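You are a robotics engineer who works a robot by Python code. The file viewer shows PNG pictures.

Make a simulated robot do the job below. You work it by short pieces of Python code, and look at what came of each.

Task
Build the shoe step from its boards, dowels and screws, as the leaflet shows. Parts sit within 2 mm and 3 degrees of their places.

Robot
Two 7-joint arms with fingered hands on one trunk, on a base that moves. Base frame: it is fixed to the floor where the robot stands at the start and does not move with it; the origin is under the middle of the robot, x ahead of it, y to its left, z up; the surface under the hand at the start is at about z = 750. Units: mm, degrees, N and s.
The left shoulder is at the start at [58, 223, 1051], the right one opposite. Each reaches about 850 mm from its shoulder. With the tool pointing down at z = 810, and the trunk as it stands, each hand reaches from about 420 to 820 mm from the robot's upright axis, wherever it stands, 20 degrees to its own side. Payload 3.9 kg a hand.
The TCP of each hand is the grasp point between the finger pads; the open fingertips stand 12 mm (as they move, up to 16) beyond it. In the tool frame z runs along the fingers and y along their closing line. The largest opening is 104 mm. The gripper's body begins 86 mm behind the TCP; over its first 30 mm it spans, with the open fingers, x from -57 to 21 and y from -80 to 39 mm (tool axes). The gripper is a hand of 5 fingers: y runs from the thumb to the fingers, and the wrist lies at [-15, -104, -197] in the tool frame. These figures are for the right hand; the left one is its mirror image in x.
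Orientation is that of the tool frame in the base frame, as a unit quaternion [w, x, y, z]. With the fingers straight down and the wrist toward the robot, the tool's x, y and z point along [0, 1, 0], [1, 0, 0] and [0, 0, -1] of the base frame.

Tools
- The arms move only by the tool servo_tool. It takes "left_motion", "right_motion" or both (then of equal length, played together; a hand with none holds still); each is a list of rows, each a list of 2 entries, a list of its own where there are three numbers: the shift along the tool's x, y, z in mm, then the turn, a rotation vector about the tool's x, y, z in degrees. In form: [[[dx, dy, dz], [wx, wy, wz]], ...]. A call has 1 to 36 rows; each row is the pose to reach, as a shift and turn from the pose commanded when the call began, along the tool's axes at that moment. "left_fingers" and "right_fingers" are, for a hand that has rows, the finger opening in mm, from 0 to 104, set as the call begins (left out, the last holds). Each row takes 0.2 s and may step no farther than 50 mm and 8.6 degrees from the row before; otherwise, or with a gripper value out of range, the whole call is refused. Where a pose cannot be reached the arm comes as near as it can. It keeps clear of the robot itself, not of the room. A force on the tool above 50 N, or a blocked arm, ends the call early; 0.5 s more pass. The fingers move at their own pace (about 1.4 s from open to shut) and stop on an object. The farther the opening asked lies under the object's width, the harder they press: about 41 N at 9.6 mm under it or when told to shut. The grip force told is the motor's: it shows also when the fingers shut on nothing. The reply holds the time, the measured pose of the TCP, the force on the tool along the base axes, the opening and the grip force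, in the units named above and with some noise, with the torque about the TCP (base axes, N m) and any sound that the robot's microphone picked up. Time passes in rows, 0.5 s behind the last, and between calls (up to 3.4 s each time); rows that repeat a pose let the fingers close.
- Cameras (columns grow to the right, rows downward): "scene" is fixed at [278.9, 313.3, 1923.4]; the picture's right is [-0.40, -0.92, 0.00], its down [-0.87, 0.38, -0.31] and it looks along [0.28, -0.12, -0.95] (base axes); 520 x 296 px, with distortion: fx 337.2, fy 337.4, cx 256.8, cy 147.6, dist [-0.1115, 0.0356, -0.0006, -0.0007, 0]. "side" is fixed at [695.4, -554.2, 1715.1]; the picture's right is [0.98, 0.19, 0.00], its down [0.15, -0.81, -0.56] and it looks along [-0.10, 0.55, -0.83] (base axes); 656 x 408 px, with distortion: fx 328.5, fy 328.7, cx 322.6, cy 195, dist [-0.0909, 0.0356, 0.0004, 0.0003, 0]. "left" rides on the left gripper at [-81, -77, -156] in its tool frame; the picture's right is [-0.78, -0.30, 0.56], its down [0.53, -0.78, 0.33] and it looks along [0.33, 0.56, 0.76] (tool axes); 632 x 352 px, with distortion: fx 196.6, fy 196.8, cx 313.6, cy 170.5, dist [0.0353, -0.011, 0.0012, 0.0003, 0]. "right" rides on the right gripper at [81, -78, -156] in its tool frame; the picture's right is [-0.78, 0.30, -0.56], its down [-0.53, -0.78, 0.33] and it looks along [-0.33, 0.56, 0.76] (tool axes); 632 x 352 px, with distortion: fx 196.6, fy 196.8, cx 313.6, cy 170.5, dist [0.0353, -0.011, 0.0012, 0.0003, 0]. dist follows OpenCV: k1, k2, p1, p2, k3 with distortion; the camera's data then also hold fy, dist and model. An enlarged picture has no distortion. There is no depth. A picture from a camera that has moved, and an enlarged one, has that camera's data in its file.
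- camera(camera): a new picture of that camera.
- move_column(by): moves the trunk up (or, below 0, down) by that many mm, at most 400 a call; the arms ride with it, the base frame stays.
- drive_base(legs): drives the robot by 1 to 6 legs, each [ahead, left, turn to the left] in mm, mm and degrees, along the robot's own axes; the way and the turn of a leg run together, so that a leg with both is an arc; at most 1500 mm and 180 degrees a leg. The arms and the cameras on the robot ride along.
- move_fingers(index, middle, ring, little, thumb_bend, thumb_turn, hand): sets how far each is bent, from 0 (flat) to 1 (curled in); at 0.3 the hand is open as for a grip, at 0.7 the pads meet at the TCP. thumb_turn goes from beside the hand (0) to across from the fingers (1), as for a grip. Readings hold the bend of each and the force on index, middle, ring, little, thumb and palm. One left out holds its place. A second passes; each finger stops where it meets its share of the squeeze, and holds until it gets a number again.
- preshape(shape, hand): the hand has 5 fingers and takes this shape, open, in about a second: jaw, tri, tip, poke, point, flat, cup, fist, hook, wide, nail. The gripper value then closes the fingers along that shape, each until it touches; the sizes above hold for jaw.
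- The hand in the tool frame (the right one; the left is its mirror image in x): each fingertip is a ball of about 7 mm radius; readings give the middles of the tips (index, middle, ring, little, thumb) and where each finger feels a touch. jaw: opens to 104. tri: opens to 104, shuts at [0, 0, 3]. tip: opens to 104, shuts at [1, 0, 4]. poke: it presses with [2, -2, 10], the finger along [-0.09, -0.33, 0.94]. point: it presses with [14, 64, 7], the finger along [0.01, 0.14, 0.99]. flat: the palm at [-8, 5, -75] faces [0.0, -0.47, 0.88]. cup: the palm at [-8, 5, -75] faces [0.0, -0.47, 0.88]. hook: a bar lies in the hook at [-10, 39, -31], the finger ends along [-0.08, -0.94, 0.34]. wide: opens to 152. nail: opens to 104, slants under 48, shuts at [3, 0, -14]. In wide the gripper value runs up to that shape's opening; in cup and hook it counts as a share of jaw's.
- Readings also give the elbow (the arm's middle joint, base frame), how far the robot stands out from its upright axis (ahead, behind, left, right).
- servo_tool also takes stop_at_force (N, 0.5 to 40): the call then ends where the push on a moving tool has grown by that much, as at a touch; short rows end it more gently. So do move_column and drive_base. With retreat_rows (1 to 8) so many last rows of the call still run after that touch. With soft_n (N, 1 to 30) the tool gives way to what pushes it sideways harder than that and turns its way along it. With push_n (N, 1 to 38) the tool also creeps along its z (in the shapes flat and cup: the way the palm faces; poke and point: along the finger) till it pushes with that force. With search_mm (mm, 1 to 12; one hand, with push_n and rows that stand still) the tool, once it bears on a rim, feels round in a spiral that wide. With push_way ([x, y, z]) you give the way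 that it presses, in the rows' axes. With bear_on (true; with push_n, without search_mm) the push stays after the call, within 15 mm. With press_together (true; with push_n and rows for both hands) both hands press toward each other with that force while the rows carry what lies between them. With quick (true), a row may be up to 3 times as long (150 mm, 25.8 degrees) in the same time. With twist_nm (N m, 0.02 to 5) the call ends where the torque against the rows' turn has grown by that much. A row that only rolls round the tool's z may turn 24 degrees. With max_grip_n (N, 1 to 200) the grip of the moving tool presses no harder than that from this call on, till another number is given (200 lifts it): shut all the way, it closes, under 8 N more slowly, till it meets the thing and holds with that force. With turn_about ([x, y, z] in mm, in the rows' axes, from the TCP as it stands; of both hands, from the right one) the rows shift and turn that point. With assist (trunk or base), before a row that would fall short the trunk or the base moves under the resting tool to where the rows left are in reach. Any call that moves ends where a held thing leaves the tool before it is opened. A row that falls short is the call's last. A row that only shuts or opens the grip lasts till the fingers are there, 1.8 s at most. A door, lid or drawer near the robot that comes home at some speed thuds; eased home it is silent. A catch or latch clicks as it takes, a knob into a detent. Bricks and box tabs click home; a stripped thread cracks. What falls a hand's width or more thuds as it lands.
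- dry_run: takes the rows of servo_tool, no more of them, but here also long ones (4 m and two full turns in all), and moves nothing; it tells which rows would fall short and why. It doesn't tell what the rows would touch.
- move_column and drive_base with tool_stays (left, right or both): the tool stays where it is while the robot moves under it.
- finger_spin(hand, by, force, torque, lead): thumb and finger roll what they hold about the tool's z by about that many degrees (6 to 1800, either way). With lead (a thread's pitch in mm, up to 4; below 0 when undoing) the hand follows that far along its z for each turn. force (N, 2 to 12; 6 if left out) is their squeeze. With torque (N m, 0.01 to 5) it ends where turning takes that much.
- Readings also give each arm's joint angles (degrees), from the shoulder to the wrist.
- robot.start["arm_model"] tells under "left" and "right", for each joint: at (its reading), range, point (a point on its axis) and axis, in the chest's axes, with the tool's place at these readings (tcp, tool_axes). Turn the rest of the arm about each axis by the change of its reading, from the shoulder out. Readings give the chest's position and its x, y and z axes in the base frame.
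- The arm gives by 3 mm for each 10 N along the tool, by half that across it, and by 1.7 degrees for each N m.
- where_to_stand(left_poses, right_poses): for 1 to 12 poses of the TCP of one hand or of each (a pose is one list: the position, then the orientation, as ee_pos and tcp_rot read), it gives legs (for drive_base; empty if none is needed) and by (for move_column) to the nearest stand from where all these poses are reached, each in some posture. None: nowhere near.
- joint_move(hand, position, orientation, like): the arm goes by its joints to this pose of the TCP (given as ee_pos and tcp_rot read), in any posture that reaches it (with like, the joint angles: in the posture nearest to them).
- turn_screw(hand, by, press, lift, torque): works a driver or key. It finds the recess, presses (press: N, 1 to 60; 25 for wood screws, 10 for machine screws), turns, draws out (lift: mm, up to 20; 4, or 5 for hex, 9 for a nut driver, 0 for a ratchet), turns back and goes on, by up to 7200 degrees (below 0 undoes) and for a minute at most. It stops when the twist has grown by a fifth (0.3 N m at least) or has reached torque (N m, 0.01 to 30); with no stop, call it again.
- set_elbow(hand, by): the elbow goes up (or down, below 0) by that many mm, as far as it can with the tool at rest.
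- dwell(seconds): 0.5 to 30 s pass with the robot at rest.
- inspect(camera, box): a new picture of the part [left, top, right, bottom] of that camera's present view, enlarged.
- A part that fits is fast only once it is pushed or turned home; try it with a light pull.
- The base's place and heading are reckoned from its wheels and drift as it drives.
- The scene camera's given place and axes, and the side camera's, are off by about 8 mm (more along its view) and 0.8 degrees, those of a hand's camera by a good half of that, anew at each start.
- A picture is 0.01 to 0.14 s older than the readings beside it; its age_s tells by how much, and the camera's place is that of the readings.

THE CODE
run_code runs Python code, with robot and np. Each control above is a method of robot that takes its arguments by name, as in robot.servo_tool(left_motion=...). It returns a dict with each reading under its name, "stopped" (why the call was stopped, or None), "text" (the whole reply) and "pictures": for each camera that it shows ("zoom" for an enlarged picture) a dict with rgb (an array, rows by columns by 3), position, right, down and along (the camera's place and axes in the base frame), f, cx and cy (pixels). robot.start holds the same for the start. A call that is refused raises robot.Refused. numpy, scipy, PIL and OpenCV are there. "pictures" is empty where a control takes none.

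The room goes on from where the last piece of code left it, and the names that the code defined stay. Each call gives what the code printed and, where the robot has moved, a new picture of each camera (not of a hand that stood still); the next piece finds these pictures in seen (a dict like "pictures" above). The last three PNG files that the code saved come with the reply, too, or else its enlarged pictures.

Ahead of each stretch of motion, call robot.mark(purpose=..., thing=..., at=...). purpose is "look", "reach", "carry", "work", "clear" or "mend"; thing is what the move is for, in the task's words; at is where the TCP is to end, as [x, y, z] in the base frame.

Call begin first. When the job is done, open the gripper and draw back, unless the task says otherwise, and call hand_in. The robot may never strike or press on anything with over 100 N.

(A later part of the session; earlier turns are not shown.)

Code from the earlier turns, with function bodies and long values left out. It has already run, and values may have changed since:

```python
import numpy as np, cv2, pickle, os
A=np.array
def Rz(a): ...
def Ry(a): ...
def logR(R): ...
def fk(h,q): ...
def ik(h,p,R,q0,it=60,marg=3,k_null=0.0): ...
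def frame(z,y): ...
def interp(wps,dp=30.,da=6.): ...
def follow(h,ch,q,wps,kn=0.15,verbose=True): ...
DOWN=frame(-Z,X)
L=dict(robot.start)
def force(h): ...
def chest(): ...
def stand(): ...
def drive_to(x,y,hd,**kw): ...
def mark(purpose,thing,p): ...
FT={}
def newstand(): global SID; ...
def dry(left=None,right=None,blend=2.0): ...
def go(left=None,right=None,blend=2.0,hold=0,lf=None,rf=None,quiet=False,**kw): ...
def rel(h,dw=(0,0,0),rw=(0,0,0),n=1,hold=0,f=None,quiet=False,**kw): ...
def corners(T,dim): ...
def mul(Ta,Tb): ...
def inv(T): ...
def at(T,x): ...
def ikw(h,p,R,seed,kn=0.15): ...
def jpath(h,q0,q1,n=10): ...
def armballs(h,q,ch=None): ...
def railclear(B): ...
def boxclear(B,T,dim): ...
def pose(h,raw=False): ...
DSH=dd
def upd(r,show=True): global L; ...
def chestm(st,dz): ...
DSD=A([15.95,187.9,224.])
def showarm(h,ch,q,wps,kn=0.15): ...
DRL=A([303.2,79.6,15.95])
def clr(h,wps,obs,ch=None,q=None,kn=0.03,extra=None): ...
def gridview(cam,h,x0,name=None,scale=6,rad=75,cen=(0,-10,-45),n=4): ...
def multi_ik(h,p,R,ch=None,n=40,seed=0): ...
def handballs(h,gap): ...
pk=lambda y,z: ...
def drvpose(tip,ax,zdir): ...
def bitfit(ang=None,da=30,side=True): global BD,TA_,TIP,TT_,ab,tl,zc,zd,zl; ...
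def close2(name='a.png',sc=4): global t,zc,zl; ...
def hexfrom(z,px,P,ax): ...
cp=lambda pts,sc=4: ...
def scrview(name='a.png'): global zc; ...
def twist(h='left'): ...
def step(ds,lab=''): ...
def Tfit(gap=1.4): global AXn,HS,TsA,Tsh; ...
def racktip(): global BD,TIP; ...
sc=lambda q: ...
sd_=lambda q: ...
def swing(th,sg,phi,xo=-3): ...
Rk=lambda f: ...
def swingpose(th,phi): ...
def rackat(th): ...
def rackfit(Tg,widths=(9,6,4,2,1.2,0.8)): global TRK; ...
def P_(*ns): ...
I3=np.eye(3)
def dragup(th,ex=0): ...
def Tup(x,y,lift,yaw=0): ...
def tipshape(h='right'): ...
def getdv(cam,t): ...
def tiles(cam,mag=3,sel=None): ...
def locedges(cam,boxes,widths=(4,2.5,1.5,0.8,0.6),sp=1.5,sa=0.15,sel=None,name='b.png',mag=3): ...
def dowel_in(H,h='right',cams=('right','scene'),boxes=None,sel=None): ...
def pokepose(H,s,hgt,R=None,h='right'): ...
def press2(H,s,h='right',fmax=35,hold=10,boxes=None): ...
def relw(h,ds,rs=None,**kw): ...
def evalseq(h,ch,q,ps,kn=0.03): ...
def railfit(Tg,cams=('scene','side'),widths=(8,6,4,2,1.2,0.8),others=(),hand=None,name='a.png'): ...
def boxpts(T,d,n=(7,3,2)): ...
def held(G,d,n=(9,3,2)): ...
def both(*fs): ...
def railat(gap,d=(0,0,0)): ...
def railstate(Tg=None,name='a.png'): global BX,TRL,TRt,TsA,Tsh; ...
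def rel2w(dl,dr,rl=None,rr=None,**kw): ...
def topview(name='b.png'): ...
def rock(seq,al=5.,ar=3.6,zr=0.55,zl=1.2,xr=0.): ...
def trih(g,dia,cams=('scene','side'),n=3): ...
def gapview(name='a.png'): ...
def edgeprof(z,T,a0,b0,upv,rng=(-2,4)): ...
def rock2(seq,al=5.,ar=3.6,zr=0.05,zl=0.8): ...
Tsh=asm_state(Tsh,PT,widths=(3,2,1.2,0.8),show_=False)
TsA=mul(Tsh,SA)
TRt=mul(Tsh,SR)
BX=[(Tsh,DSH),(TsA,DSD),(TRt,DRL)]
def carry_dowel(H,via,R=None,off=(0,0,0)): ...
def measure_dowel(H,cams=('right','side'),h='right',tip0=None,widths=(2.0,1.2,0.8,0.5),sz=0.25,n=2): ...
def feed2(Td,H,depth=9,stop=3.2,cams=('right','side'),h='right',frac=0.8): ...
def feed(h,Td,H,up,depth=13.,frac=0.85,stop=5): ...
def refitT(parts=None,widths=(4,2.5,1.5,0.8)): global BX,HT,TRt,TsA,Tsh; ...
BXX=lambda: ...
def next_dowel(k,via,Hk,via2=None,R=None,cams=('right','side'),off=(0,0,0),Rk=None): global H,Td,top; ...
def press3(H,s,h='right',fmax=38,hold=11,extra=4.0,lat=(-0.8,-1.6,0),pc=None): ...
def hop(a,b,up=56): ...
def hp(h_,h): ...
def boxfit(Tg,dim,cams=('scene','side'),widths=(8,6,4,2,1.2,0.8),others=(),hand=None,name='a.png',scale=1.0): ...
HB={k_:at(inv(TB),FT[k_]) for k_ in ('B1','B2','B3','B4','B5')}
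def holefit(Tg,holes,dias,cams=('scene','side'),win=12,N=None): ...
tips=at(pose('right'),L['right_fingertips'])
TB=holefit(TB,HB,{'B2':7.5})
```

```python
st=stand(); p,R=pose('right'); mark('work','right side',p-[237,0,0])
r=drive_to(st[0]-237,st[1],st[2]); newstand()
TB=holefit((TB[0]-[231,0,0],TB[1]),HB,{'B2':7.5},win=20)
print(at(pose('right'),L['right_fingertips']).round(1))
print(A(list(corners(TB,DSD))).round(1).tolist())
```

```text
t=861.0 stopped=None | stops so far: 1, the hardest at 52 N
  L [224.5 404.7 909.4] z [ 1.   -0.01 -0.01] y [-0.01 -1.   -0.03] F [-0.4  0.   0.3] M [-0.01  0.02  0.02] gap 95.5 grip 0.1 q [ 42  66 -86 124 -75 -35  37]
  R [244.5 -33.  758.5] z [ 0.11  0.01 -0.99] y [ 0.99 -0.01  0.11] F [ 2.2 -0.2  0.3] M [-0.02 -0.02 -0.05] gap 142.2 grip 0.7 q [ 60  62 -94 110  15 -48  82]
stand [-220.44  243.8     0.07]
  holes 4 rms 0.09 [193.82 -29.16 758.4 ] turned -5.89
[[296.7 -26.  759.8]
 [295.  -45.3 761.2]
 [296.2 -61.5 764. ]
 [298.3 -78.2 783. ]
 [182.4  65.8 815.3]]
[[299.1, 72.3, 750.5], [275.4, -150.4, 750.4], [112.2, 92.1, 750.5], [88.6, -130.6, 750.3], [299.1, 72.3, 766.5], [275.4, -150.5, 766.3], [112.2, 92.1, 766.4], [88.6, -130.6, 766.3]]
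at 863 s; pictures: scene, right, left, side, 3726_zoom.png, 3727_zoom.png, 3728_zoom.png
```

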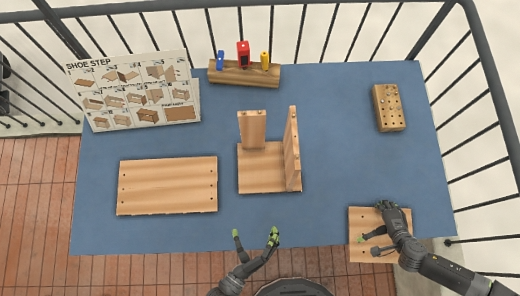

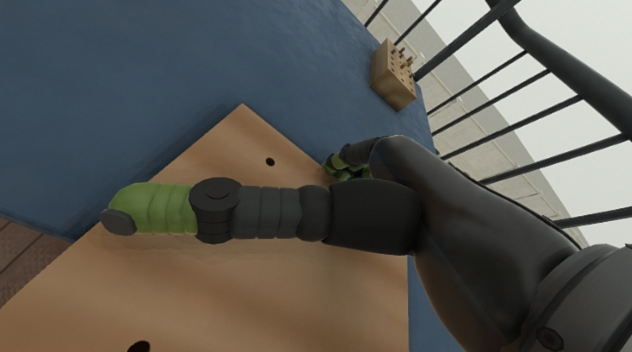

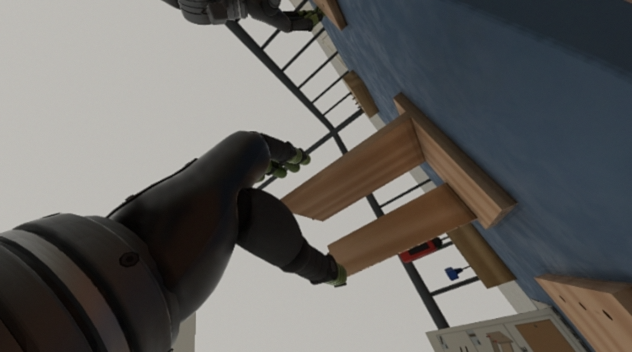

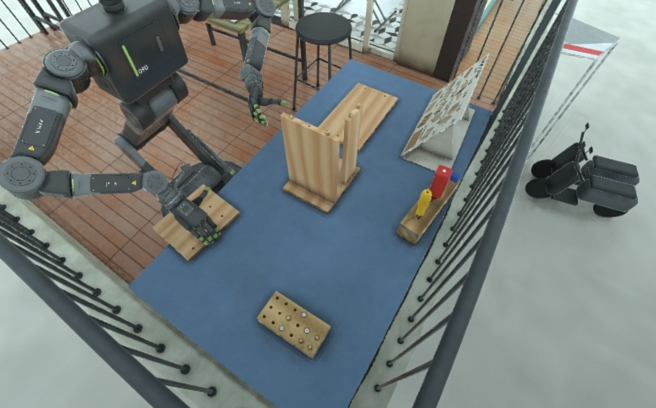

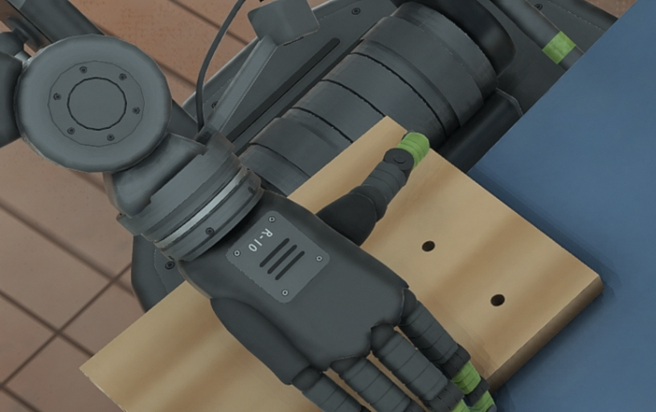

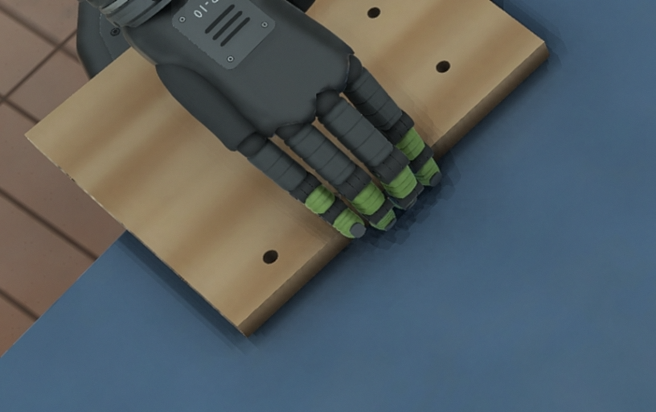

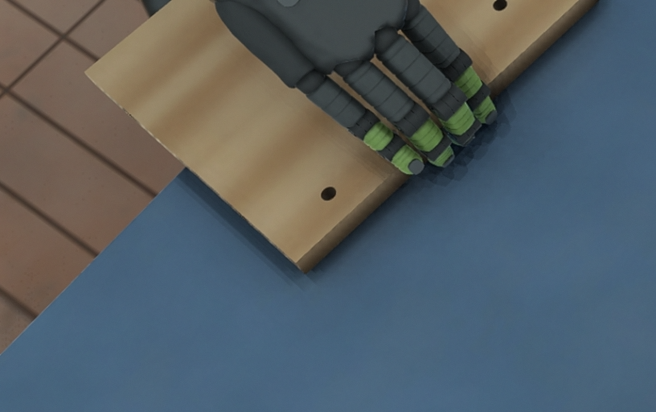

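```python
P_('jmove')
for k_ in HB: FT['n'+k_]=at(TB,HB[k_])
refitT(); locedges('left',BX,name=None,widths=(8,5,3,1.5,0.8),sp=3,sa=0.3); print(pose('left')[0]-pose('left',True)[0])
locedges('right',[(TB,DSD)]+BX,name=None,widths=(8,5,3,1.5,0.8),sp=3,sa=0.3); print(pose('right')[0]-pose('right',True)[0])
yB=np.degrees(np.arctan2(-TB[1][1,1],-TB[1][0,1])); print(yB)
RT_=Rz(yB)@frame(A([1.,0,0]),A([0,0,-1.]))
pgB=at(TB,[0,93.9-50,0]); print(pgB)
qs=multi_ik('right',pgB-RT_[:,2]*85+[0,0,40],RT_)
qe=qs[0]; q0=ikw('right',pose('right')[0]+[8,0,60],pose('right')[1],L['right_joint angles'],0.03)[0]; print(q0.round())
jpath('right',q0,qe)
```

```text
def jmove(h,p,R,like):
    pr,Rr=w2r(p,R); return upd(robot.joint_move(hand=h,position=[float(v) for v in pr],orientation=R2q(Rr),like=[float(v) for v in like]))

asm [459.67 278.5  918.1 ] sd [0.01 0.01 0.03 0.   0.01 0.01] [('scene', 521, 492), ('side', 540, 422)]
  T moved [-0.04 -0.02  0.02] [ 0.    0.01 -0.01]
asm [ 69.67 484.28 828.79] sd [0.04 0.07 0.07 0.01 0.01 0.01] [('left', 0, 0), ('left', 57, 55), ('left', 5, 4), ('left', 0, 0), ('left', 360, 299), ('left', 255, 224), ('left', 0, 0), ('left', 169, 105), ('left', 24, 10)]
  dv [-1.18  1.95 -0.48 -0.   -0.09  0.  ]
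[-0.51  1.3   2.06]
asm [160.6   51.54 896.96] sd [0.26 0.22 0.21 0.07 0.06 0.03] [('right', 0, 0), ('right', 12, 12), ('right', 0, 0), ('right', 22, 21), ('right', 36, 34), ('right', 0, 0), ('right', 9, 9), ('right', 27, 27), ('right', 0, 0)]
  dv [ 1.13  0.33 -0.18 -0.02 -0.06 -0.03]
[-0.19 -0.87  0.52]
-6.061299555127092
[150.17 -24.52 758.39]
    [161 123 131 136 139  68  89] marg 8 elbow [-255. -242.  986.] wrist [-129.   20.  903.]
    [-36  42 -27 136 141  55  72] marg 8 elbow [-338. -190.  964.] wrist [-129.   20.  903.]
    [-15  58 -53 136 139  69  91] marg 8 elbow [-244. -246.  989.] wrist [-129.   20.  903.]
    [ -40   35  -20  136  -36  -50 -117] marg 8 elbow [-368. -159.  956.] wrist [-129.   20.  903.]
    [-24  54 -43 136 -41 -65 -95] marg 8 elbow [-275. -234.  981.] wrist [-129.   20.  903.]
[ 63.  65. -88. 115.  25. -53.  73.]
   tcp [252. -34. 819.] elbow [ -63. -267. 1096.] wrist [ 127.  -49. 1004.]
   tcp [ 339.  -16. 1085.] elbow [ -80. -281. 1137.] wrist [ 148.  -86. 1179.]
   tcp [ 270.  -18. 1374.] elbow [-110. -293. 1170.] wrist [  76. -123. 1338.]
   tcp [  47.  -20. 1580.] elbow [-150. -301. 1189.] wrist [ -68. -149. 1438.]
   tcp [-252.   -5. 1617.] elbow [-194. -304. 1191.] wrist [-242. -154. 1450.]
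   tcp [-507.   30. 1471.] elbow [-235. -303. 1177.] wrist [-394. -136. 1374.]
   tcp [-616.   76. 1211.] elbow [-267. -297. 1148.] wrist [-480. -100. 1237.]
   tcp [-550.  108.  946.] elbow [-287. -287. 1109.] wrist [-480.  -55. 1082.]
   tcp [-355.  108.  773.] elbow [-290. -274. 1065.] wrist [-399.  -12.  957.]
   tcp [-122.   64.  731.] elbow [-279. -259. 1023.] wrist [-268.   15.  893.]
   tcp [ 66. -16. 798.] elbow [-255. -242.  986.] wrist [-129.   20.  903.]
at 870 s; pictures: 3750_zoom.png, 3751_zoom.png, 3752_zoom.png
```

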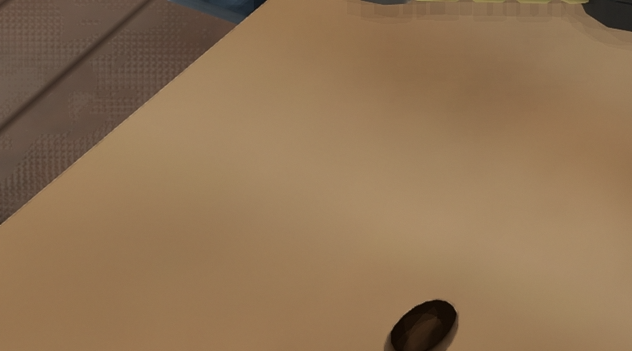

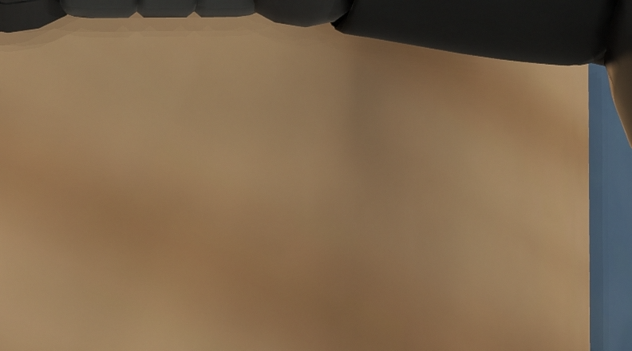

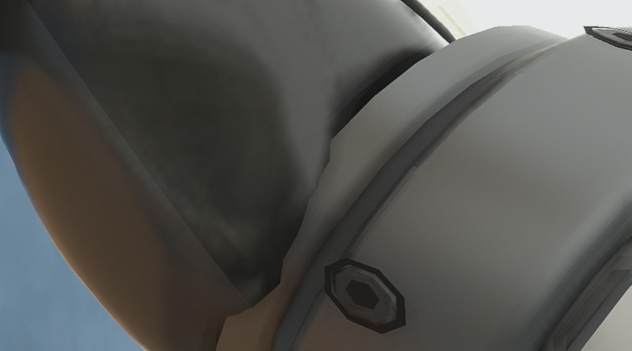

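```python
def rollpose(pitch,roll,yaw=0):
    # pitch: 0 = pointing down, 90 = pointing ahead; roll about own z, positive = supinating the right hand
    return Rz(yaw)@Ry(-pitch)@DOWN@Rz(roll)
print(rollpose(90,90).round(2),rollpose(90,180,yB).round(2)-RT_.round(2))
pre=pgB-RT_[:,2]*78
for st,dz in (((-220,244,0),110),((-220,244,0),190),((-255,350,0),110),((-255,320,0),110),((-255,350,0),150)):
    ch=chestm(st,dz); d=A([st[0]-stand()[0],st[1]-stand()[1],dz-110]); p0=pose('right')[0]+[8,0,60]+d
    q0=follow('right',ch,q0 if False else L['right_joint angles'],[(p0,pose('right')[1])]*8,0.03,verbose=False)[1][-1]
    for nm,mids in (('a',[(45,30,0),(85,90,0),(90,150,-3)]),('b',[(35,45,10),(70,100,15),(90,150,5)]),('c',[(55,10,0),(90,60,0),(90,130,-3)]),('d',[(40,40,-10),(80,95,-15),(90,150,-10)])):
        ps=[A([200,10,850]),A([120,-5,850]),A([72,-14,820])]
        seq=[(p0,pose('right')[1])]+[(p_,rollpose(*m)) for p_,m in zip(ps,mids)]+[(pre,RT_),(pgB,RT_)]
        e=evalseq('right',ch,q0,seq); print(st,dz,nm,e[:2],e[2].round().astype(int))
```

```text
[[ 0.  0.  1.]
 [ 0. -1.  0.]
 [ 1.  0. -0.]] [[ 0. -0.  0.]
 [ 0. -0.  0.]
 [ 0.  0. -0.]]
(-220, 244, 0) 110 a (np.float64(12.7), 3) [-25 -19  15 122  11 -40 155]
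(-220, 244, 0) 110 b (np.float64(0.0), 3) [-25 -20  15 122  12 -40 153]
(-220, 244, 0) 110 c (np.float64(33.2), 3) [-25 -19  15 122  11 -40 155]
(-220, 244, 0) 110 d (np.float64(6.6), 3) [-26 -18  14 122  11 -40 156]
(-220, 244, 0) 190 a (np.float64(44.7), 3) [-24 -17  17 102  16 -27 149]
(-220, 244, 0) 190 b (np.float64(0.0), 4) [-23 -18  19 102  18 -28 146]
(-220, 244, 0) 190 c (np.float64(99.6), 3) [-24 -17  17 102  16 -27 149]
(-220, 244, 0) 190 d (np.float64(30.5), 3) [-24 -16  16 102  15 -27 150]
(-255, 350, 0) 110 a (np.float64(0.0), 3) [-13  -9  30 114  27 -49 146]
(-255, 350, 0) 110 b (np.float64(0.0), 3) [-13  -9  31 114  27 -50 145]
(-255, 350, 0) 110 c (np.float64(32.9), 3) [-13  -9  30 114  27 -49 146]
(-255, 350, 0) 110 d (np.float64(0.0), 3) [-14  -8  29 114  27 -49 148]
(-255, 320, 0) 110 a (np.float64(0.4), 3) [-15 -12  26 116  22 -48 149]
(-255, 320, 0) 110 b (np.float64(0.0), 4) [-15 -12  27 116  22 -48 148]
(-255, 320, 0) 110 c (np.float64(33.6), 3) [-15 -12  26 116  22 -47 149]
(-255, 320, 0) 110 d (np.float64(0.0), 3) [-15 -11  25 116  22 -47 150]
(-255, 350, 0) 150 a (np.float64(16.4), 3) [-14  -8  29 105  29 -42 143]
(-255, 350, 0) 150 b (np.float64(0.0), 4) [-14  -8  30 105  29 -43 142]
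(-255, 350, 0) 150 c (np.float64(64.1), 3) [-14  -7  29 105  29 -42 143]
(-255, 350, 0) 150 d (np.float64(0.0), 3) [-15  -7  28 105  28 -42 145]
at 870 s; pictures: none, as the robot has not moved
```

```python
def ikc(h,ch,p,R,seed,kn=0.0):
    q,ep,ea,_=ik(h,ch[1].T@(A(p,float)-ch[0]),ch[1].T@R,seed,it=80,k_null=kn); return q,ep,ea
def jclear(h,ch,q0,q1,obs,extra,n=16,show_=True):
    out={k_:1e9 for k_ in obs}; rl=1e9
    for f in np.linspace(0,1,n+1):
        q=A(q0)+(A(q1)-A(q0))*f; p,R,pts,_=fk(h,q); P=(ch[0]+ch[1]@p,ch[1]@R); B=armballs(h,q,ch)+extra(P)
        for k_,(T,d) in obs.items(): out[k_]=min(out[k_],boxclear(B,T,d))
        rl=min(rl,railclear(armballs(h,q,ch)))
        if show_ and round(f*n)%2==0: print('   tcp',P[0].round(),'z',P[1][:,2].round(1),'y',P[1][:,1].round(1),'elbow',(ch[0]+ch[1]@pts[3]).round(),'wrist',(ch[0]+ch[1]@pts[5]).round())
    print('  ',{k_:round(v) for k_,v in out.items()},'rail',round(rl))
TAB=((A([526,362,730]),I3),A([718,1355,40]))
OBb={'B':(TB,DSD),'table':TAB,'shelf':(Tsh,DSH),'A':(TsA,DSD)}
for st,dz in (((-220,244,0),110),((-255,340,0),110)):
    ch=chestm(st,dz); d=A([st[0]-stand()[0],st[1]-stand()[1],dz-110]); p0=pose('right')[0]+[8,0,70]+d
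    q0=ikc('right',ch,p0,pose('right')[1],L['right_joint angles'])[0]
    for sd in ([-20,-5,20,120,20,-45,150],[-15,15,0,120,10,-55,160]):
        qe,ep,ea=ikc('right',ch,pre-RT_[:,2]*8+[0,0,12],RT_,A(sd,float)); print(st,q0.round(),qe.round(),round(ep,1))
        jclear('right',ch,q0,qe,OBb,handballs('right',104))
```

```text
(-220, 244, 0) [ 69.  66. -93. 116.  27. -53.  75.] [-43. -20.  12. 131.  19. -32. 149.] 0.1
   tcp [253. -34. 829.] z [ 0.1  0.  -1. ] y [ 1.  -0.   0.1] elbow [ -58. -269. 1107.] wrist [ 128.  -49. 1014.]
   tcp [233. 104. 823.] z [ 0.1  0.3 -0.9] y [1.  0.  0.1] elbow [ -33. -236. 1048.] wrist [117.  22. 996.]
   tcp [200. 217. 845.] z [-0.   0.7 -0.7] y [ 1. -0. -0.] elbow [ -36. -195.  980.] wrist [ 97.  77. 986.]
   tcp [178. 287. 888.] z [-0.   0.9 -0.4] y [ 1.  -0.1 -0.2] elbow [ -69. -147.  916.] wrist [ 76. 111. 982.]
   tcp [179. 304. 931.] z [ 0.1  1.  -0.1] y [ 0.9 -0.1 -0.4] elbow [-126.  -94.  868.] wrist [ 57. 121. 976.]
   tcp [195. 268. 944.] z [0.4 0.9 0.2] y [ 0.7 -0.1 -0.7] elbow [-199.  -39.  844.] wrist [ 37. 111. 960.]
   tcp [202. 191. 913.] z [0.7 0.7 0.3] y [ 0.5 -0.1 -0.9] elbow [-278.   18.  849.] wrist [  6.  85. 932.]
   tcp [165.  89. 845.] z [0.9 0.3 0.2] y [ 0.3 -0.1 -1. ] elbow [-350.   75.  881.] wrist [-49.  51. 899.]
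   tcp [ 65. -15. 770.] z [ 1.  -0.1 -0. ] y [-0. -0. -1.] elbow [-406.  130.  937.] wrist [-130.   20.  875.]
   {'B': -6, 'table': 22, 'shelf': 109, 'A': 118} rail 79
(-220, 244, 0) [ 69.  66. -93. 116.  27. -53.  75.] [-45. -11.   6. 131.   6. -30. 169.] 0.0
   tcp [253. -34. 829.] z [ 0.1  0.  -1. ] y [ 1.  -0.   0.1] elbow [ -58. -269. 1107.] wrist [ 128.  -49. 1014.]
   tcp [233.  93. 819.] z [ 0.1  0.3 -0.9] y [ 1.  -0.   0.1] elbow [ -38. -240. 1050.] wrist [115.  15. 992.]
   tcp [203. 198. 833.] z [ 0.   0.7 -0.8] y [ 1.  -0.1 -0. ] elbow [ -44. -205.  986.] wrist [ 93.  66. 977.]
   tcp [181. 264. 867.] z [ 0.   0.9 -0.4] y [ 1.  -0.2 -0.2] elbow [ -76. -164.  925.] wrist [ 70.  98. 968.]
   tcp [178. 283. 901.] z [ 0.2  1.  -0.1] y [ 0.9 -0.2 -0.5] elbow [-132. -119.  877.] wrist [ 48. 111. 959.]
   tcp [188. 254. 912.] z [0.4 0.9 0.2] y [ 0.7 -0.2 -0.7] elbow [-205.  -71.  852.] wrist [ 24. 105. 944.]
   tcp [189. 184. 887.] z [0.7 0.6 0.3] y [ 0.5 -0.1 -0.9] elbow [-284.  -21.  853.] wrist [ -8.  83. 921.]
   tcp [154.  88. 831.] z [0.9 0.3 0.2] y [ 0.2 -0.1 -1. ] elbow [-359.   29.  881.] wrist [-58.  53. 894.]
   tcp [ 65. -15. 770.] z [ 1.  -0.1 -0. ] y [-0. -0. -1.] elbow [-421.   79.  934.] wrist [-130.   20.  875.]
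   {'B': -9, 'table': 13, 'shelf': 114, 'A': 118} rail 78
(-255, 340, 0) [ 69.  66. -93. 116.  27. -53.  75.] [-33.  -6.  25. 126.  31. -41. 153.] 0.0
   tcp [218.  62. 829.] z [ 0.1  0.  -1. ] y [ 1.  -0.   0.1] elbow [ -93. -173. 1107.] wrist [  93.   47. 1014.]
   tcp [215. 177. 838.] z [ 0.1  0.3 -0.9] y [ 1.  -0.1  0.1] elbow [ -72. -146. 1057.] wrist [  92.  104. 1010.]
   tcp [204. 269. 864.] z [ 0.1  0.6 -0.8] y [ 1.  -0.1 -0. ] elbow [ -71. -113.  999.] wrist [  85.  146. 1008.]
   tcp [199. 321. 901.] z [ 0.1  0.9 -0.5] y [ 1.  -0.2 -0.2] elbow [-94. -76. 941.] wrist [  76.  167. 1006.]
   tcp [206. 325. 932.] z [ 0.2  1.  -0.2] y [ 0.9 -0.3 -0.4] elbow [-137.  -36.  893.] wrist [ 65. 164. 998.]
   tcp [219. 281. 936.] z [0.5 0.9 0.1] y [ 0.7 -0.3 -0.7] elbow [-196.    7.  860.] wrist [ 49. 141. 977.]
   tcp [215. 198. 903.] z [0.7 0.7 0.2] y [ 0.5 -0.2 -0.9] elbow [-266.   52.  847.] wrist [ 16. 103. 943.]
   tcp [170.  93. 839.] z [0.9 0.3 0.2] y [ 0.2 -0.1 -1. ] elbow [-339.   98.  857.] wrist [-42.  60. 904.]
   tcp [ 65. -15. 770.] z [ 1.  -0.1 -0. ] y [-0. -0. -1.] elbow [-406.  145.  889.] wrist [-130.   20.  875.]
   {'B': -6, 'table': 16, 'shelf': 94, 'A': 116} rail 164
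(-255, 340, 0) [ 69.  66. -93. 116.  27. -53.  75.] [-37.   4.  18. 126.  23. -36. 169.] 0.0
   tcp [218.  62. 829.] z [ 0.1  0.  -1. ] y [ 1.  -0.   0.1] elbow [ -93. -173. 1107.] wrist [  93.   47. 1014.]
   tcp [212. 167. 830.] z [ 0.1  0.3 -0.9] y [ 1.  -0.1  0.1] elbow [ -77. -150. 1058.] wrist [  89.   97. 1003.]
   tcp [200. 251. 848.] z [ 0.1  0.6 -0.8] y [ 1.  -0.2 -0. ] elbow [ -81. -123. 1003.] wrist [ 79. 134. 995.]
   tcp [193. 300. 875.] z [ 0.1  0.9 -0.5] y [ 0.9 -0.3 -0.3] elbow [-106.  -93.  949.] wrist [ 66. 154. 987.]
   tcp [197. 306. 898.] z [ 0.3  0.9 -0.2] y [ 0.8 -0.3 -0.5] elbow [-150.  -59.  903.] wrist [ 53. 154. 975.]
   tcp [205. 269. 900.] z [0.5 0.9 0.1] y [ 0.6 -0.3 -0.7] elbow [-210.  -24.  872.] wrist [ 33. 136. 955.]
   tcp [198. 194. 873.] z [0.8 0.6 0.2] y [ 0.4 -0.2 -0.9] elbow [-281.   13.  860.] wrist [  1. 103. 927.]
   tcp [157.  94. 823.] z [0.9 0.3 0.1] y [ 0.2 -0.1 -1. ] elbow [-354.   51.  869.] wrist [-52.  62. 896.]
   tcp [ 65. -15. 770.] z [ 1.  -0.1  0. ] y [ 0.  0. -1.] elbow [-424.   90.  901.] wrist [-130.   20.  875.]
   {'B': -9, 'table': 5, 'shelf': 101, 'A': 116} rail 164
at 870 s; pictures: none, as the robot has not moved
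```

```python
SB=(A([-159.6,0,64.]),np.eye(3)); TBt=mul(Tsh,SB); GBp=mul(inv(TB),(pgB,RT_)); pB,RB_=mul(TBt,GBp); print(pB.round(),RB_.round(2))
for st,dz in (((-220,244,0),110),((-220,244,0),170),((-255,330,0),110),((-255,330,0),150)):
    ch=chestm(st,dz); d=A([st[0]-stand()[0],st[1]-stand()[1],dz-110]); p0=pose('right')[0]+[8,0,60]+d
    q0=ikc('right',ch,p0,pose('right')[1],L['right_joint angles'])[0]
    for nm,mids in (('a',[(45,-30,0),(85,-90,0),(90,-150,-3)]),('b',[(35,-45,10),(70,-100,15),(90,-150,5)]),('d',[(40,-40,-10),(80,-95,-15),(90,-150,-10)])):
        ps=[A([200,-20,850]),A([120,-15,850]),A([68,-14,820])]
        seq=[(p0,pose('right')[1])]+[(p_,rollpose(*m)) for p_,m in zip(ps,mids)]+[(pre,RT_),(pgB,RT_)]
        e=evalseq('right',ch,q0,seq); print(st,dz,nm,e[:2],e[2].round().astype(int))
showarm('right',ch,q0,interp(seq,60,25),kn=0.03)
```

```text
[ 416.  343. 1078.] [[ 0.01 -0.    1.  ]
 [ 1.    0.   -0.01]
 [-0.    1.    0.  ]]
(-220, 244, 0) 110 a (np.float64(0.0), 6) [ 18  58 -77 122 -29 -68 -80]
(-220, 244, 0) 110 b (np.float64(3.0), 3) [ -25  -20   18  121 -161   40  -33]
(-220, 244, 0) 110 d (np.float64(0.0), 5) [ 21  59 -81 122 -28 -69 -78]
(-220, 244, 0) 170 a (np.float64(0.0), 20) [ 14  52 -78 107 -32 -61 -75]
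(-220, 244, 0) 170 b (np.float64(0.5), 3) [ -23  -20   20  107 -161   32  -37]
(-220, 244, 0) 170 d (np.float64(0.0), 19) [ 18  52 -82 107 -32 -62 -73]
(-255, 330, 0) 110 a (np.float64(0.0), 15) [ 21  69 -75 116 -26 -52 -74]
(-255, 330, 0) 110 b (np.float64(61.2), 3) [ -63  144  -14  119  135   46 -169]
(-255, 330, 0) 110 d (np.float64(0.0), 13) [ 24  69 -78 116 -26 -52 -73]
(-255, 330, 0) 150 a (np.float64(0.0), 23) [ 18  63 -75 106 -29 -49 -72]
(-255, 330, 0) 150 b (np.float64(0.0), 17) [ -7  55 -41 106 -26 -41 -92]
(-255, 330, 0) 150 d (np.float64(0.0), 21) [ 21  63 -79 106 -29 -49 -70]
   [209.  16. 855.] [ 55  72 -90 115  -5 -38  79] marg 29 elbow [-148. -198. 1140.] wrist [  43.   -7. 1003.] rail 158
   [200. -20. 850.] [ 38  77 -82 109 -58 -29 106] marg 35 elbow [-187. -208. 1139.] wrist [  8. -66. 956.] rail 149
   [173. -18. 850.] [ 33  79 -83 112 -69 -35  92] marg 32 elbow [-198. -210. 1141.] wrist [-27. -60. 941.] rail 148
   [147. -17. 850.] [ 29  80 -85 114 -80 -41  78] marg 30 elbow [-207. -211. 1141.] wrist [-60. -59. 924.] rail 147
   [120. -15. 850.] [ 24  80 -87 113 -90 -45  63] marg 31 elbow [-214. -212. 1142.] wrist [-90. -65. 908.] rail 147
   [103. -15. 840.] [ 22  82 -86 117 -80 -41  36] marg 27 elbow [-219. -214. 1147.] wrist [-104.  -54.  916.] rail 149
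   [ 85. -14. 830.] [ 20  81 -86 121 -67 -41   6] marg 23 elbow [-221. -213. 1145.] wrist [-118.  -38.  920.] rail 148
   [ 68. -14. 820.] [ 18  80 -87 123 -54 -47 -23] marg 21 elbow [-220. -211. 1135.] wrist [-133.  -18.  918.] rail 144
   [ 70. -15. 789.] [ 18  74 -87 119 -45 -52 -44] marg 25 elbow [-210. -201. 1104.] wrist [-127.    0.  893.] rail 137
   [ 73. -16. 758.] [ 18  67 -88 114 -39 -59 -61] marg 30 elbow [-200. -187. 1071.] wrist [-122.   19.  863.] rail 140
   [111. -20. 758.] [ 21  66 -85 110 -34 -54 -64] marg 34 elbow [-188. -183. 1067.] wrist [-83.  15. 863.] rail 142
   [150. -25. 758.] [ 25  64 -83 106 -29 -50 -68] marg 38 elbow [-175. -177. 1061.] wrist [-44.  11. 863.] rail 147
  worst 0.0
at 870 s; pictures: none, as the robot has not moved
```

```python
mark('clear','right side',pose('right')[0]+[9,0,65])
r=relw('right',[(4,0,0.5),(8,0,2),(9,0,6)],quiet=True); print(force('right'))
r=upd(robot.move_column(by=60))
r=upd(robot.preshape(shape='jaw',hand='right'),False); print(L['right_bend'])
TB=holefit(TB,HB,{'B2':7.5})
pgB=at(TB,[0,93.9-50,0]); pre=pgB-RT_[:,2]*80
ws=[(A([215,-30,865]),rollpose(45,-30,0)),(A([120,-22,870]),rollpose(85,-90,0)),(A([62,-15,825]),rollpose(90,-150,-3)),(pre+[0,0,2],RT_)]
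OBb['B']=(TB,DSD)
clr('right',ws,OBb,extra=handballs('right',104)); dry(right=ws+[(pgB,RT_)])
```

```text
[-0.03  0.63  0.9 ]
t=872.9 stopped=None | stops so far: 1, the hardest at 52 N
  L [223.9 404.1 969.7] z [ 1.   -0.01 -0.  ] y [-0.01 -1.   -0.03] F [-1.3 -0.2  0.1] M [-0.03 -0.01  0.02] gap 95.5 grip 0.2 q [  9  58 -47 123 -73 -17  26]
  R [252.7 -33.2 824.4] z [ 0.11  0.01 -0.99] y [ 0.99 -0.01  0.11] F [ 1.1 -0.8 -0.2] M [ 0.01  0.   -0.01] gap 142.9 grip 0.0 q [ 28  55 -52 107  20 -53  57]
[0.31, 0.3, 0.3, 0.3, 0.15, 0.9]
  holes 8 rms 0.13 [193.83 -29.12 758.4 ] turned 0.01
  err 0.0 marg 18 {'B': 13, 'table': 57, 'shelf': 273, 'A': 263} rail 69 end [-17  48 -52 115 -47 -57 -83]
rows 32 every row is in reach
right fingertips at the last pose, as now bent (base frame): [[131.0, -83.0, 700.0], [139.0, -69.0, 698.0], [144.0, -52.0, 699.0], [134.0, -30.0, 701.0], [132.0, -77.0, 818.0]]
at 877 s; pictures: scene, right, left, side, 3765_zoom.png, 3766_zoom.png, 3767_zoom.png
```

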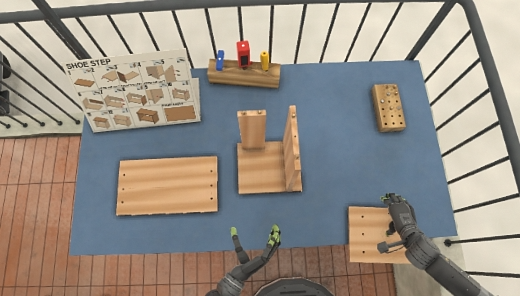

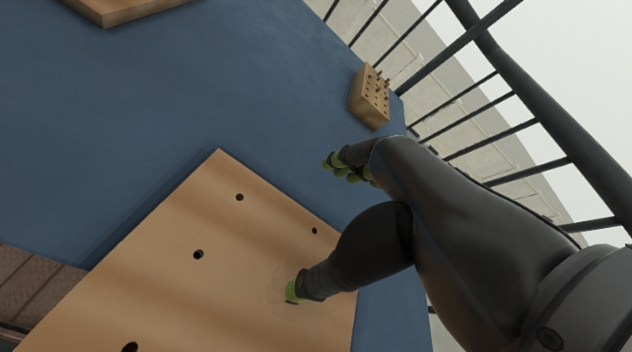

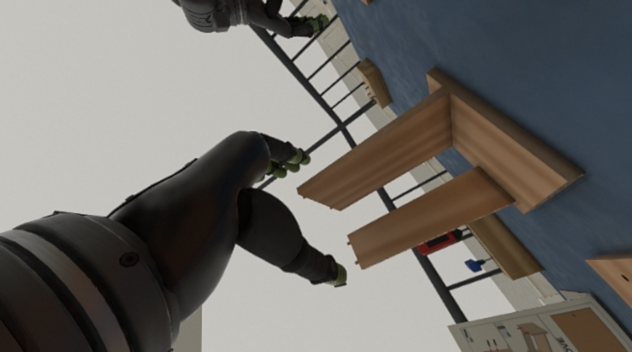

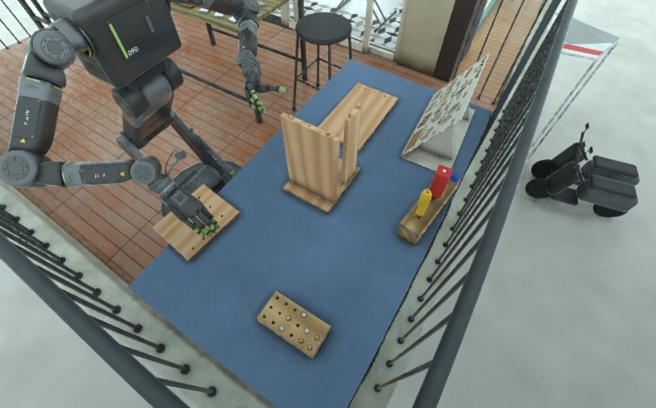

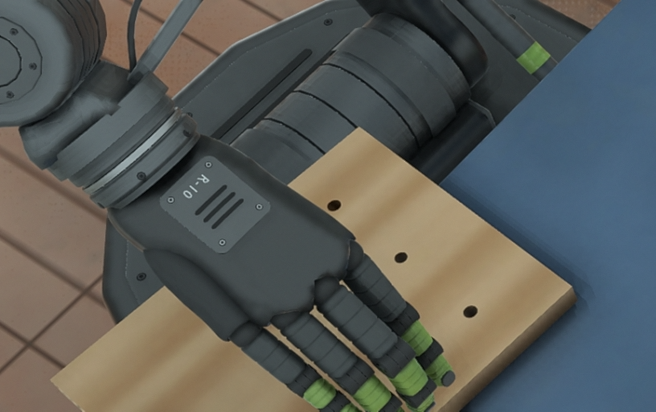

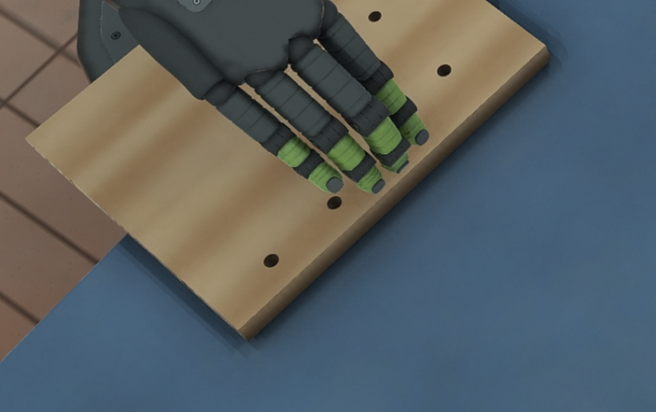

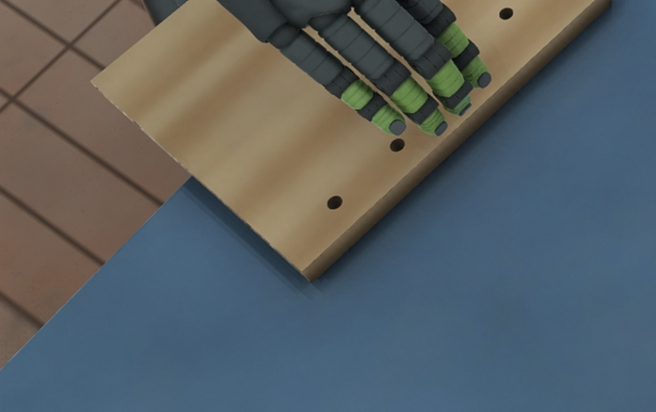

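```python
RT2=RT_@Rz(-9); pre=pgB-RT_[:,2]*84
ws=[(A([215,-30,872]),rollpose(45,-30,0)),(A([115,-22,878]),rollpose(85,-90,0)),(A([54,-14,830]),rollpose(90,-152,-3)),(pre+[0,0,1],RT2)]
clr('right',ws,OBb,extra=handballs('right',70))
mark('reach','right side',pgB)
r=go(right=ws,rf=64,max_grip_n=200,hold=2)
TB=holefit(TB,HB,{'B2':7.5})
locedges('right',[(TB,DSD)]+BX,widths=(6,4,2.5,1.5,0.8),sp=2,sa=0.2); print(pose('right')[0]-pose('right',True)[0])
print(at(inv(TB),at(pose('right'),L['right_fingertips'])).round(1))
```

```text
err 0.0 marg 16 {'B': 17, 'table': 58, 'shelf': 273, 'A': 267} rail 68 end [-16  46 -54 114 -48 -64 -91]
t=884.5 stopped=None | right joints allow a turn about the tool's z of: [40.0, -130.0] | stops so far: 1, the hardest at 52 N
  R [ 65.8 -15.3 758.7] z [ 0.99 -0.11  0.  ] y [-0.02 -0.16 -0.99] F [-0.7  0.5 -0.6] M [-0.01 -0.03 -0.01] gap 63.4 grip 0.0 q [-20  42 -47 113 -49 -60 -95]
  holes 10 rms 0.12 [193.8  -29.13 758.4 ] turned -0.02
asm [-87.33 -70.09 839.87] sd [0.11 0.09 0.08 0.01 0.01 0.01] [('right', 0, 0), ('right', 0, 0), ('right', 0, 0), ('right', 83, 83), ('right', 101, 95), ('right', 0, 0), ('right', 0, 0), ('right', 473, 310), ('right', 0, 0)]
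  dv [-0.47 -0.65 -0.8  -0.1  -0.01  0.09]
[-0.54 -0.77  0.53]
[[-36.5 125.3  12.1]
 [-39.6 125.2  -4.6]
 [-41.9 129.  -20.1]
 [-47.1 142.  -34.2]
 [ 40.6 125.9  -6.3]]
at 887 s; pictures: scene, right, side, b.png
```

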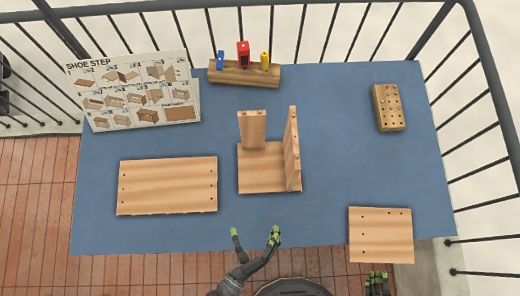

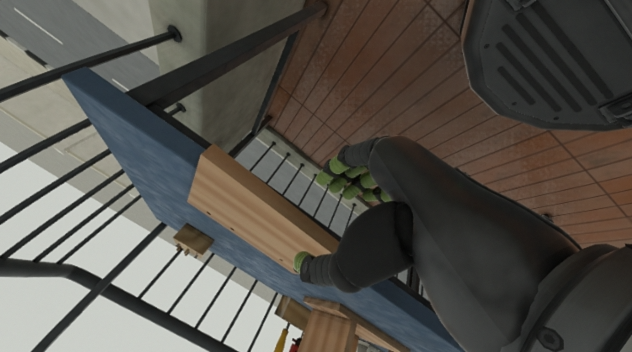

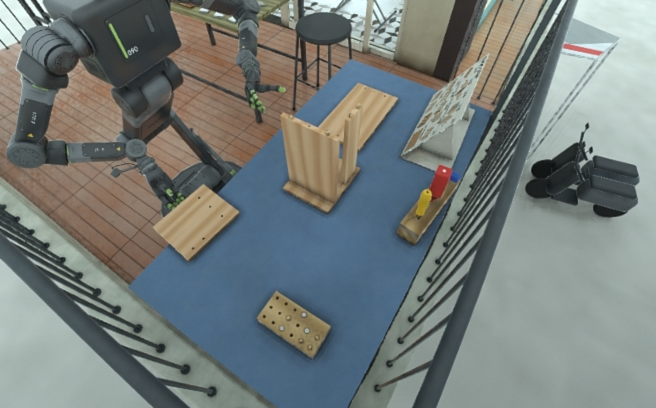

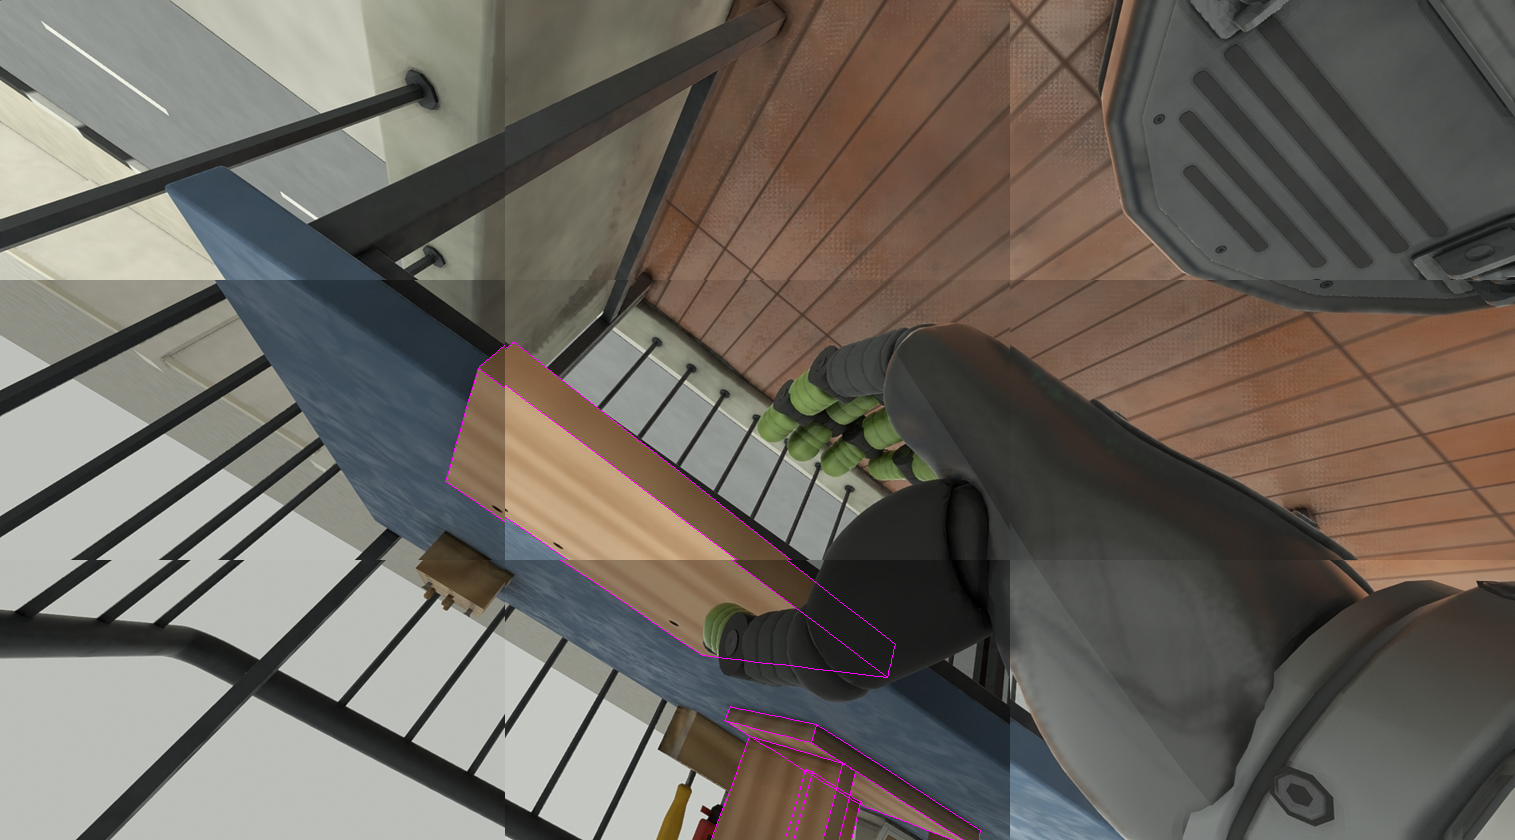

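```python
r=go(right=[(pgB+[0,0,1]-RT_[:,2]*20,RT2,25),(pgB+[0,0,1],RT2,12)],quiet=True); print(force('right'))
r=rel('right',f=0,hold=2)
print(L['right_finger forces'],L['right_fingertips'])
T0_=TB; TB=boxfit(TB,DSD,widths=(6,4,2,1.2,0.8),name='a.png'); print('moved',(TB[0]-T0_[0]).round(1),logR(TB[1]@T0_[1].T).round(1))
GB=mul(inv(TB),pose('right')); print(GB[0].round(1),GB[1].round(2))
```

```text
[-0.54 -0.53  0.5 ]
t=894.4 stopped=None | right joints allow a turn about the tool's z of: [260.0, -130.0] | stops so far: 1, the hardest at 52 N
  R [150.8 -24.1 759.8] z [ 0.99 -0.11 -0.  ] y [-0.02 -0.16 -0.99] F [-0.1  0.9 -0.9] M [-0.16  0.06  0.02] gap 7.8 grip 41.2 q [  -8   40  -46  107  -37  -56 -103]
[19.7, 12.9, 5.3, 1.4, 39.8, 0.0] [[5.4, 14.1, 4.5], [-9.1, 13.4, 3.6], [-26.6, 10.0, 0.3], [-42.5, 8.1, -12.5], [1.0, -9.7, 2.0]]
asm [194.14 -29.56 758.32] sd [0.01 0.02 0.03 0.02 0.02 0.01] [('scene', 249, 244), ('side', 264, 217)]
moved [ 0.3 -0.4 -0.1] [-0.  -0.1  0. ]
[ 1.6 43.7 -0.9] [[ 0.16 -0.99 -0.  ]
 [ 0.    0.   -1.  ]
 [ 0.99  0.16  0.  ]]
at 896 s; pictures: scene, right, side, a.png
```

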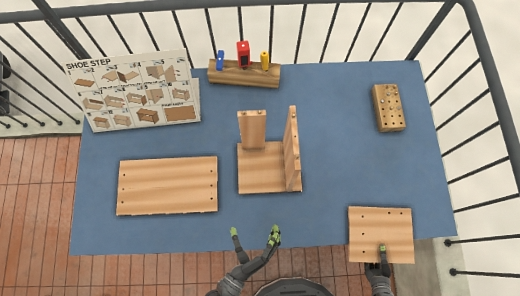

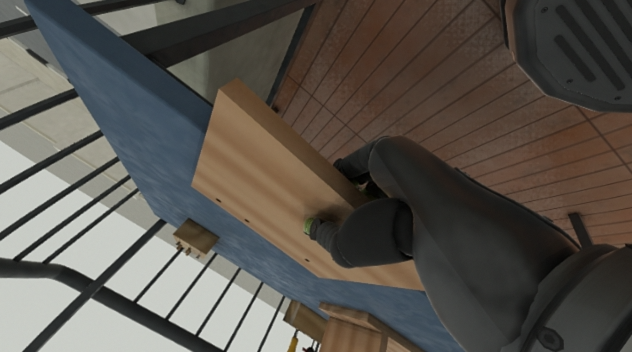

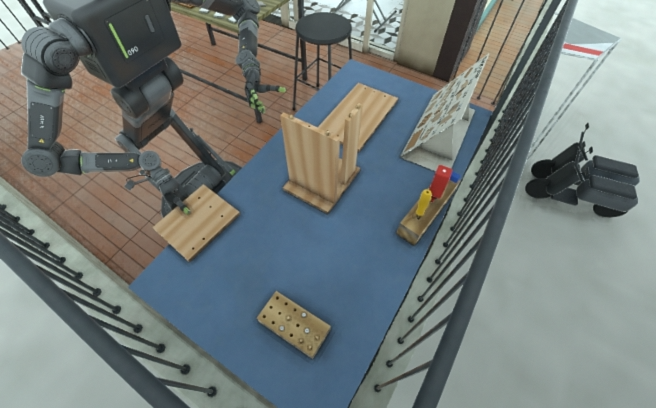

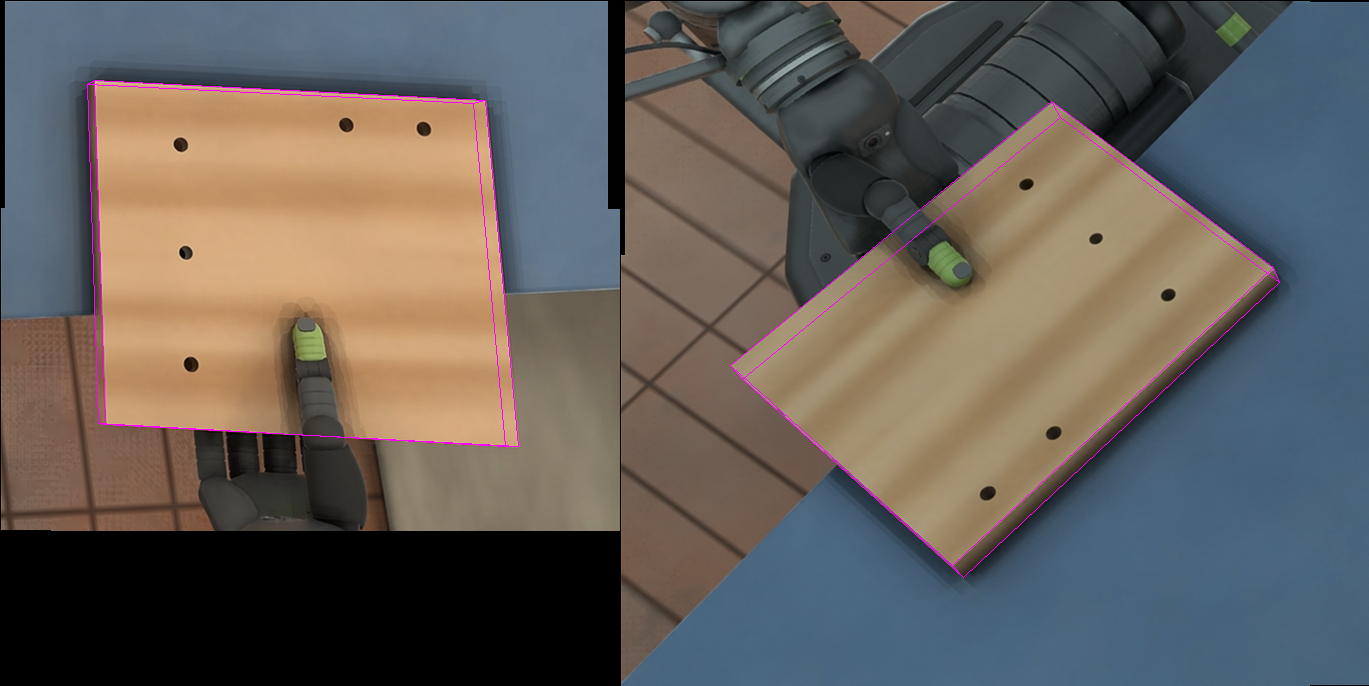

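```python
p,R=pose('right')
ws=[(p+[2,0,14],Ry(-2)@R,6),(p+[15,0,70],Ry(-2)@R,25),(A([195,-25,900]),rollpose(75,-170,-5),40,6.5),(A([235,-20,985]),rollpose(50,-135,-3),40,6.5),(A([260,0,1030]),rollpose(42,-99,0),40,6.5),(A([270,40,1080]),rollpose(52,-55,0),40,6.5),(A([265,85,1120]),rollpose(80,-20,0),40,6),(A([260,100,1128]),rollpose(93,-9,0),30,5)]
OBc={'table':TAB,'shelf':(Tsh,DSH),'rail':(TRt,DRL),'lefthand':((pose('left')[0]-[70,-20,0],I3),A([220,200,160]))}
q=clr('right',ws,OBc,extra=both(handballs('right',16),held(GB,DSD,(2,5,5))))
q1=follow('right',chest(),L['right_joint angles'],[w[:2] for w in ws[:2]],0.03,verbose=False)[1][-1]
clr('right',ws[1:],OBc,q=q1,extra=both(handballs('right',16),held(GB,DSD,(2,5,5))))
dry(right=ws)
RPL=Rz(-35)@Ry(-19)@DOWN
for st in ((-130,400,0),(-130,350,0),(-100,400,0),(-160,400,0)):
    ch=chestm(st,170); d=A([st[0]-stand()[0],st[1]-stand()[1],0]); pe,Re=mul(TBt,GB)
    e=evalseq('right',ch,q,[(ws[-1][0]+d,ws[-1][1]),(pe+[0,0,40],Re),(pe,Re)])
    e2=evalseq('left',ch,L['left_joint angles'],[(pose('left')[0]+d,pose('left')[1]),(A([450,560,1170]),RPL),(A([536,396,1095]),RPL),(A([520,278,1095]),RPL),(A([400,278,1095]),RPL)])
    print(st,e[:2],e[2].round(),e2[:2],e2[2].round())
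```

```text
err 0.0 marg 13 {'table': 0, 'shelf': 72, 'rail': 200, 'lefthand': 125} rail 77 end [ -3   4 -12 119  24  15 -35]
  err 0.0 marg 13 {'table': 43, 'shelf': 72, 'rail': 200, 'lefthand': 125} rail 77 end [ -3   4 -12 119  23  15 -34]
rows 41 every row is in reach
right fingertips at the last pose, as now bent (base frame): [[285.0, 5.0, 1142.0], [279.0, -11.0, 1142.0], [269.0, -25.0, 1142.0], [251.0, -34.0, 1143.0], [281.0, -4.0, 1117.0]]
(-130, 400, 0) (np.float64(0.0), 15) [  7.  -5. -20.  96.  25.  24. -45.] (np.float64(0.0), 17) [ 78.  11. -74.  91.  41. -63.  48.]
(-130, 350, 0) (np.float64(0.0), 9) [  8. -10. -23.  92.  25.  26. -50.] (np.float64(0.0), 17) [ 79.  20. -75.  98.  44. -61.  47.]
(-100, 400, 0) (np.float64(0.0), 14) [  2.  -5. -20. 102.  24.  23. -46.] (np.float64(0.0), 15) [ 76.  12. -73.  98.  38. -68.  51.]
(-160, 400, 0) (np.float64(0.0), 15) [ 12.  -5. -19.  90.  26.  25. -44.] (np.float64(0.0), 19) [ 81.  10. -76.  84.  44. -58.  45.]
at 900 s; pictures: scene, side
```

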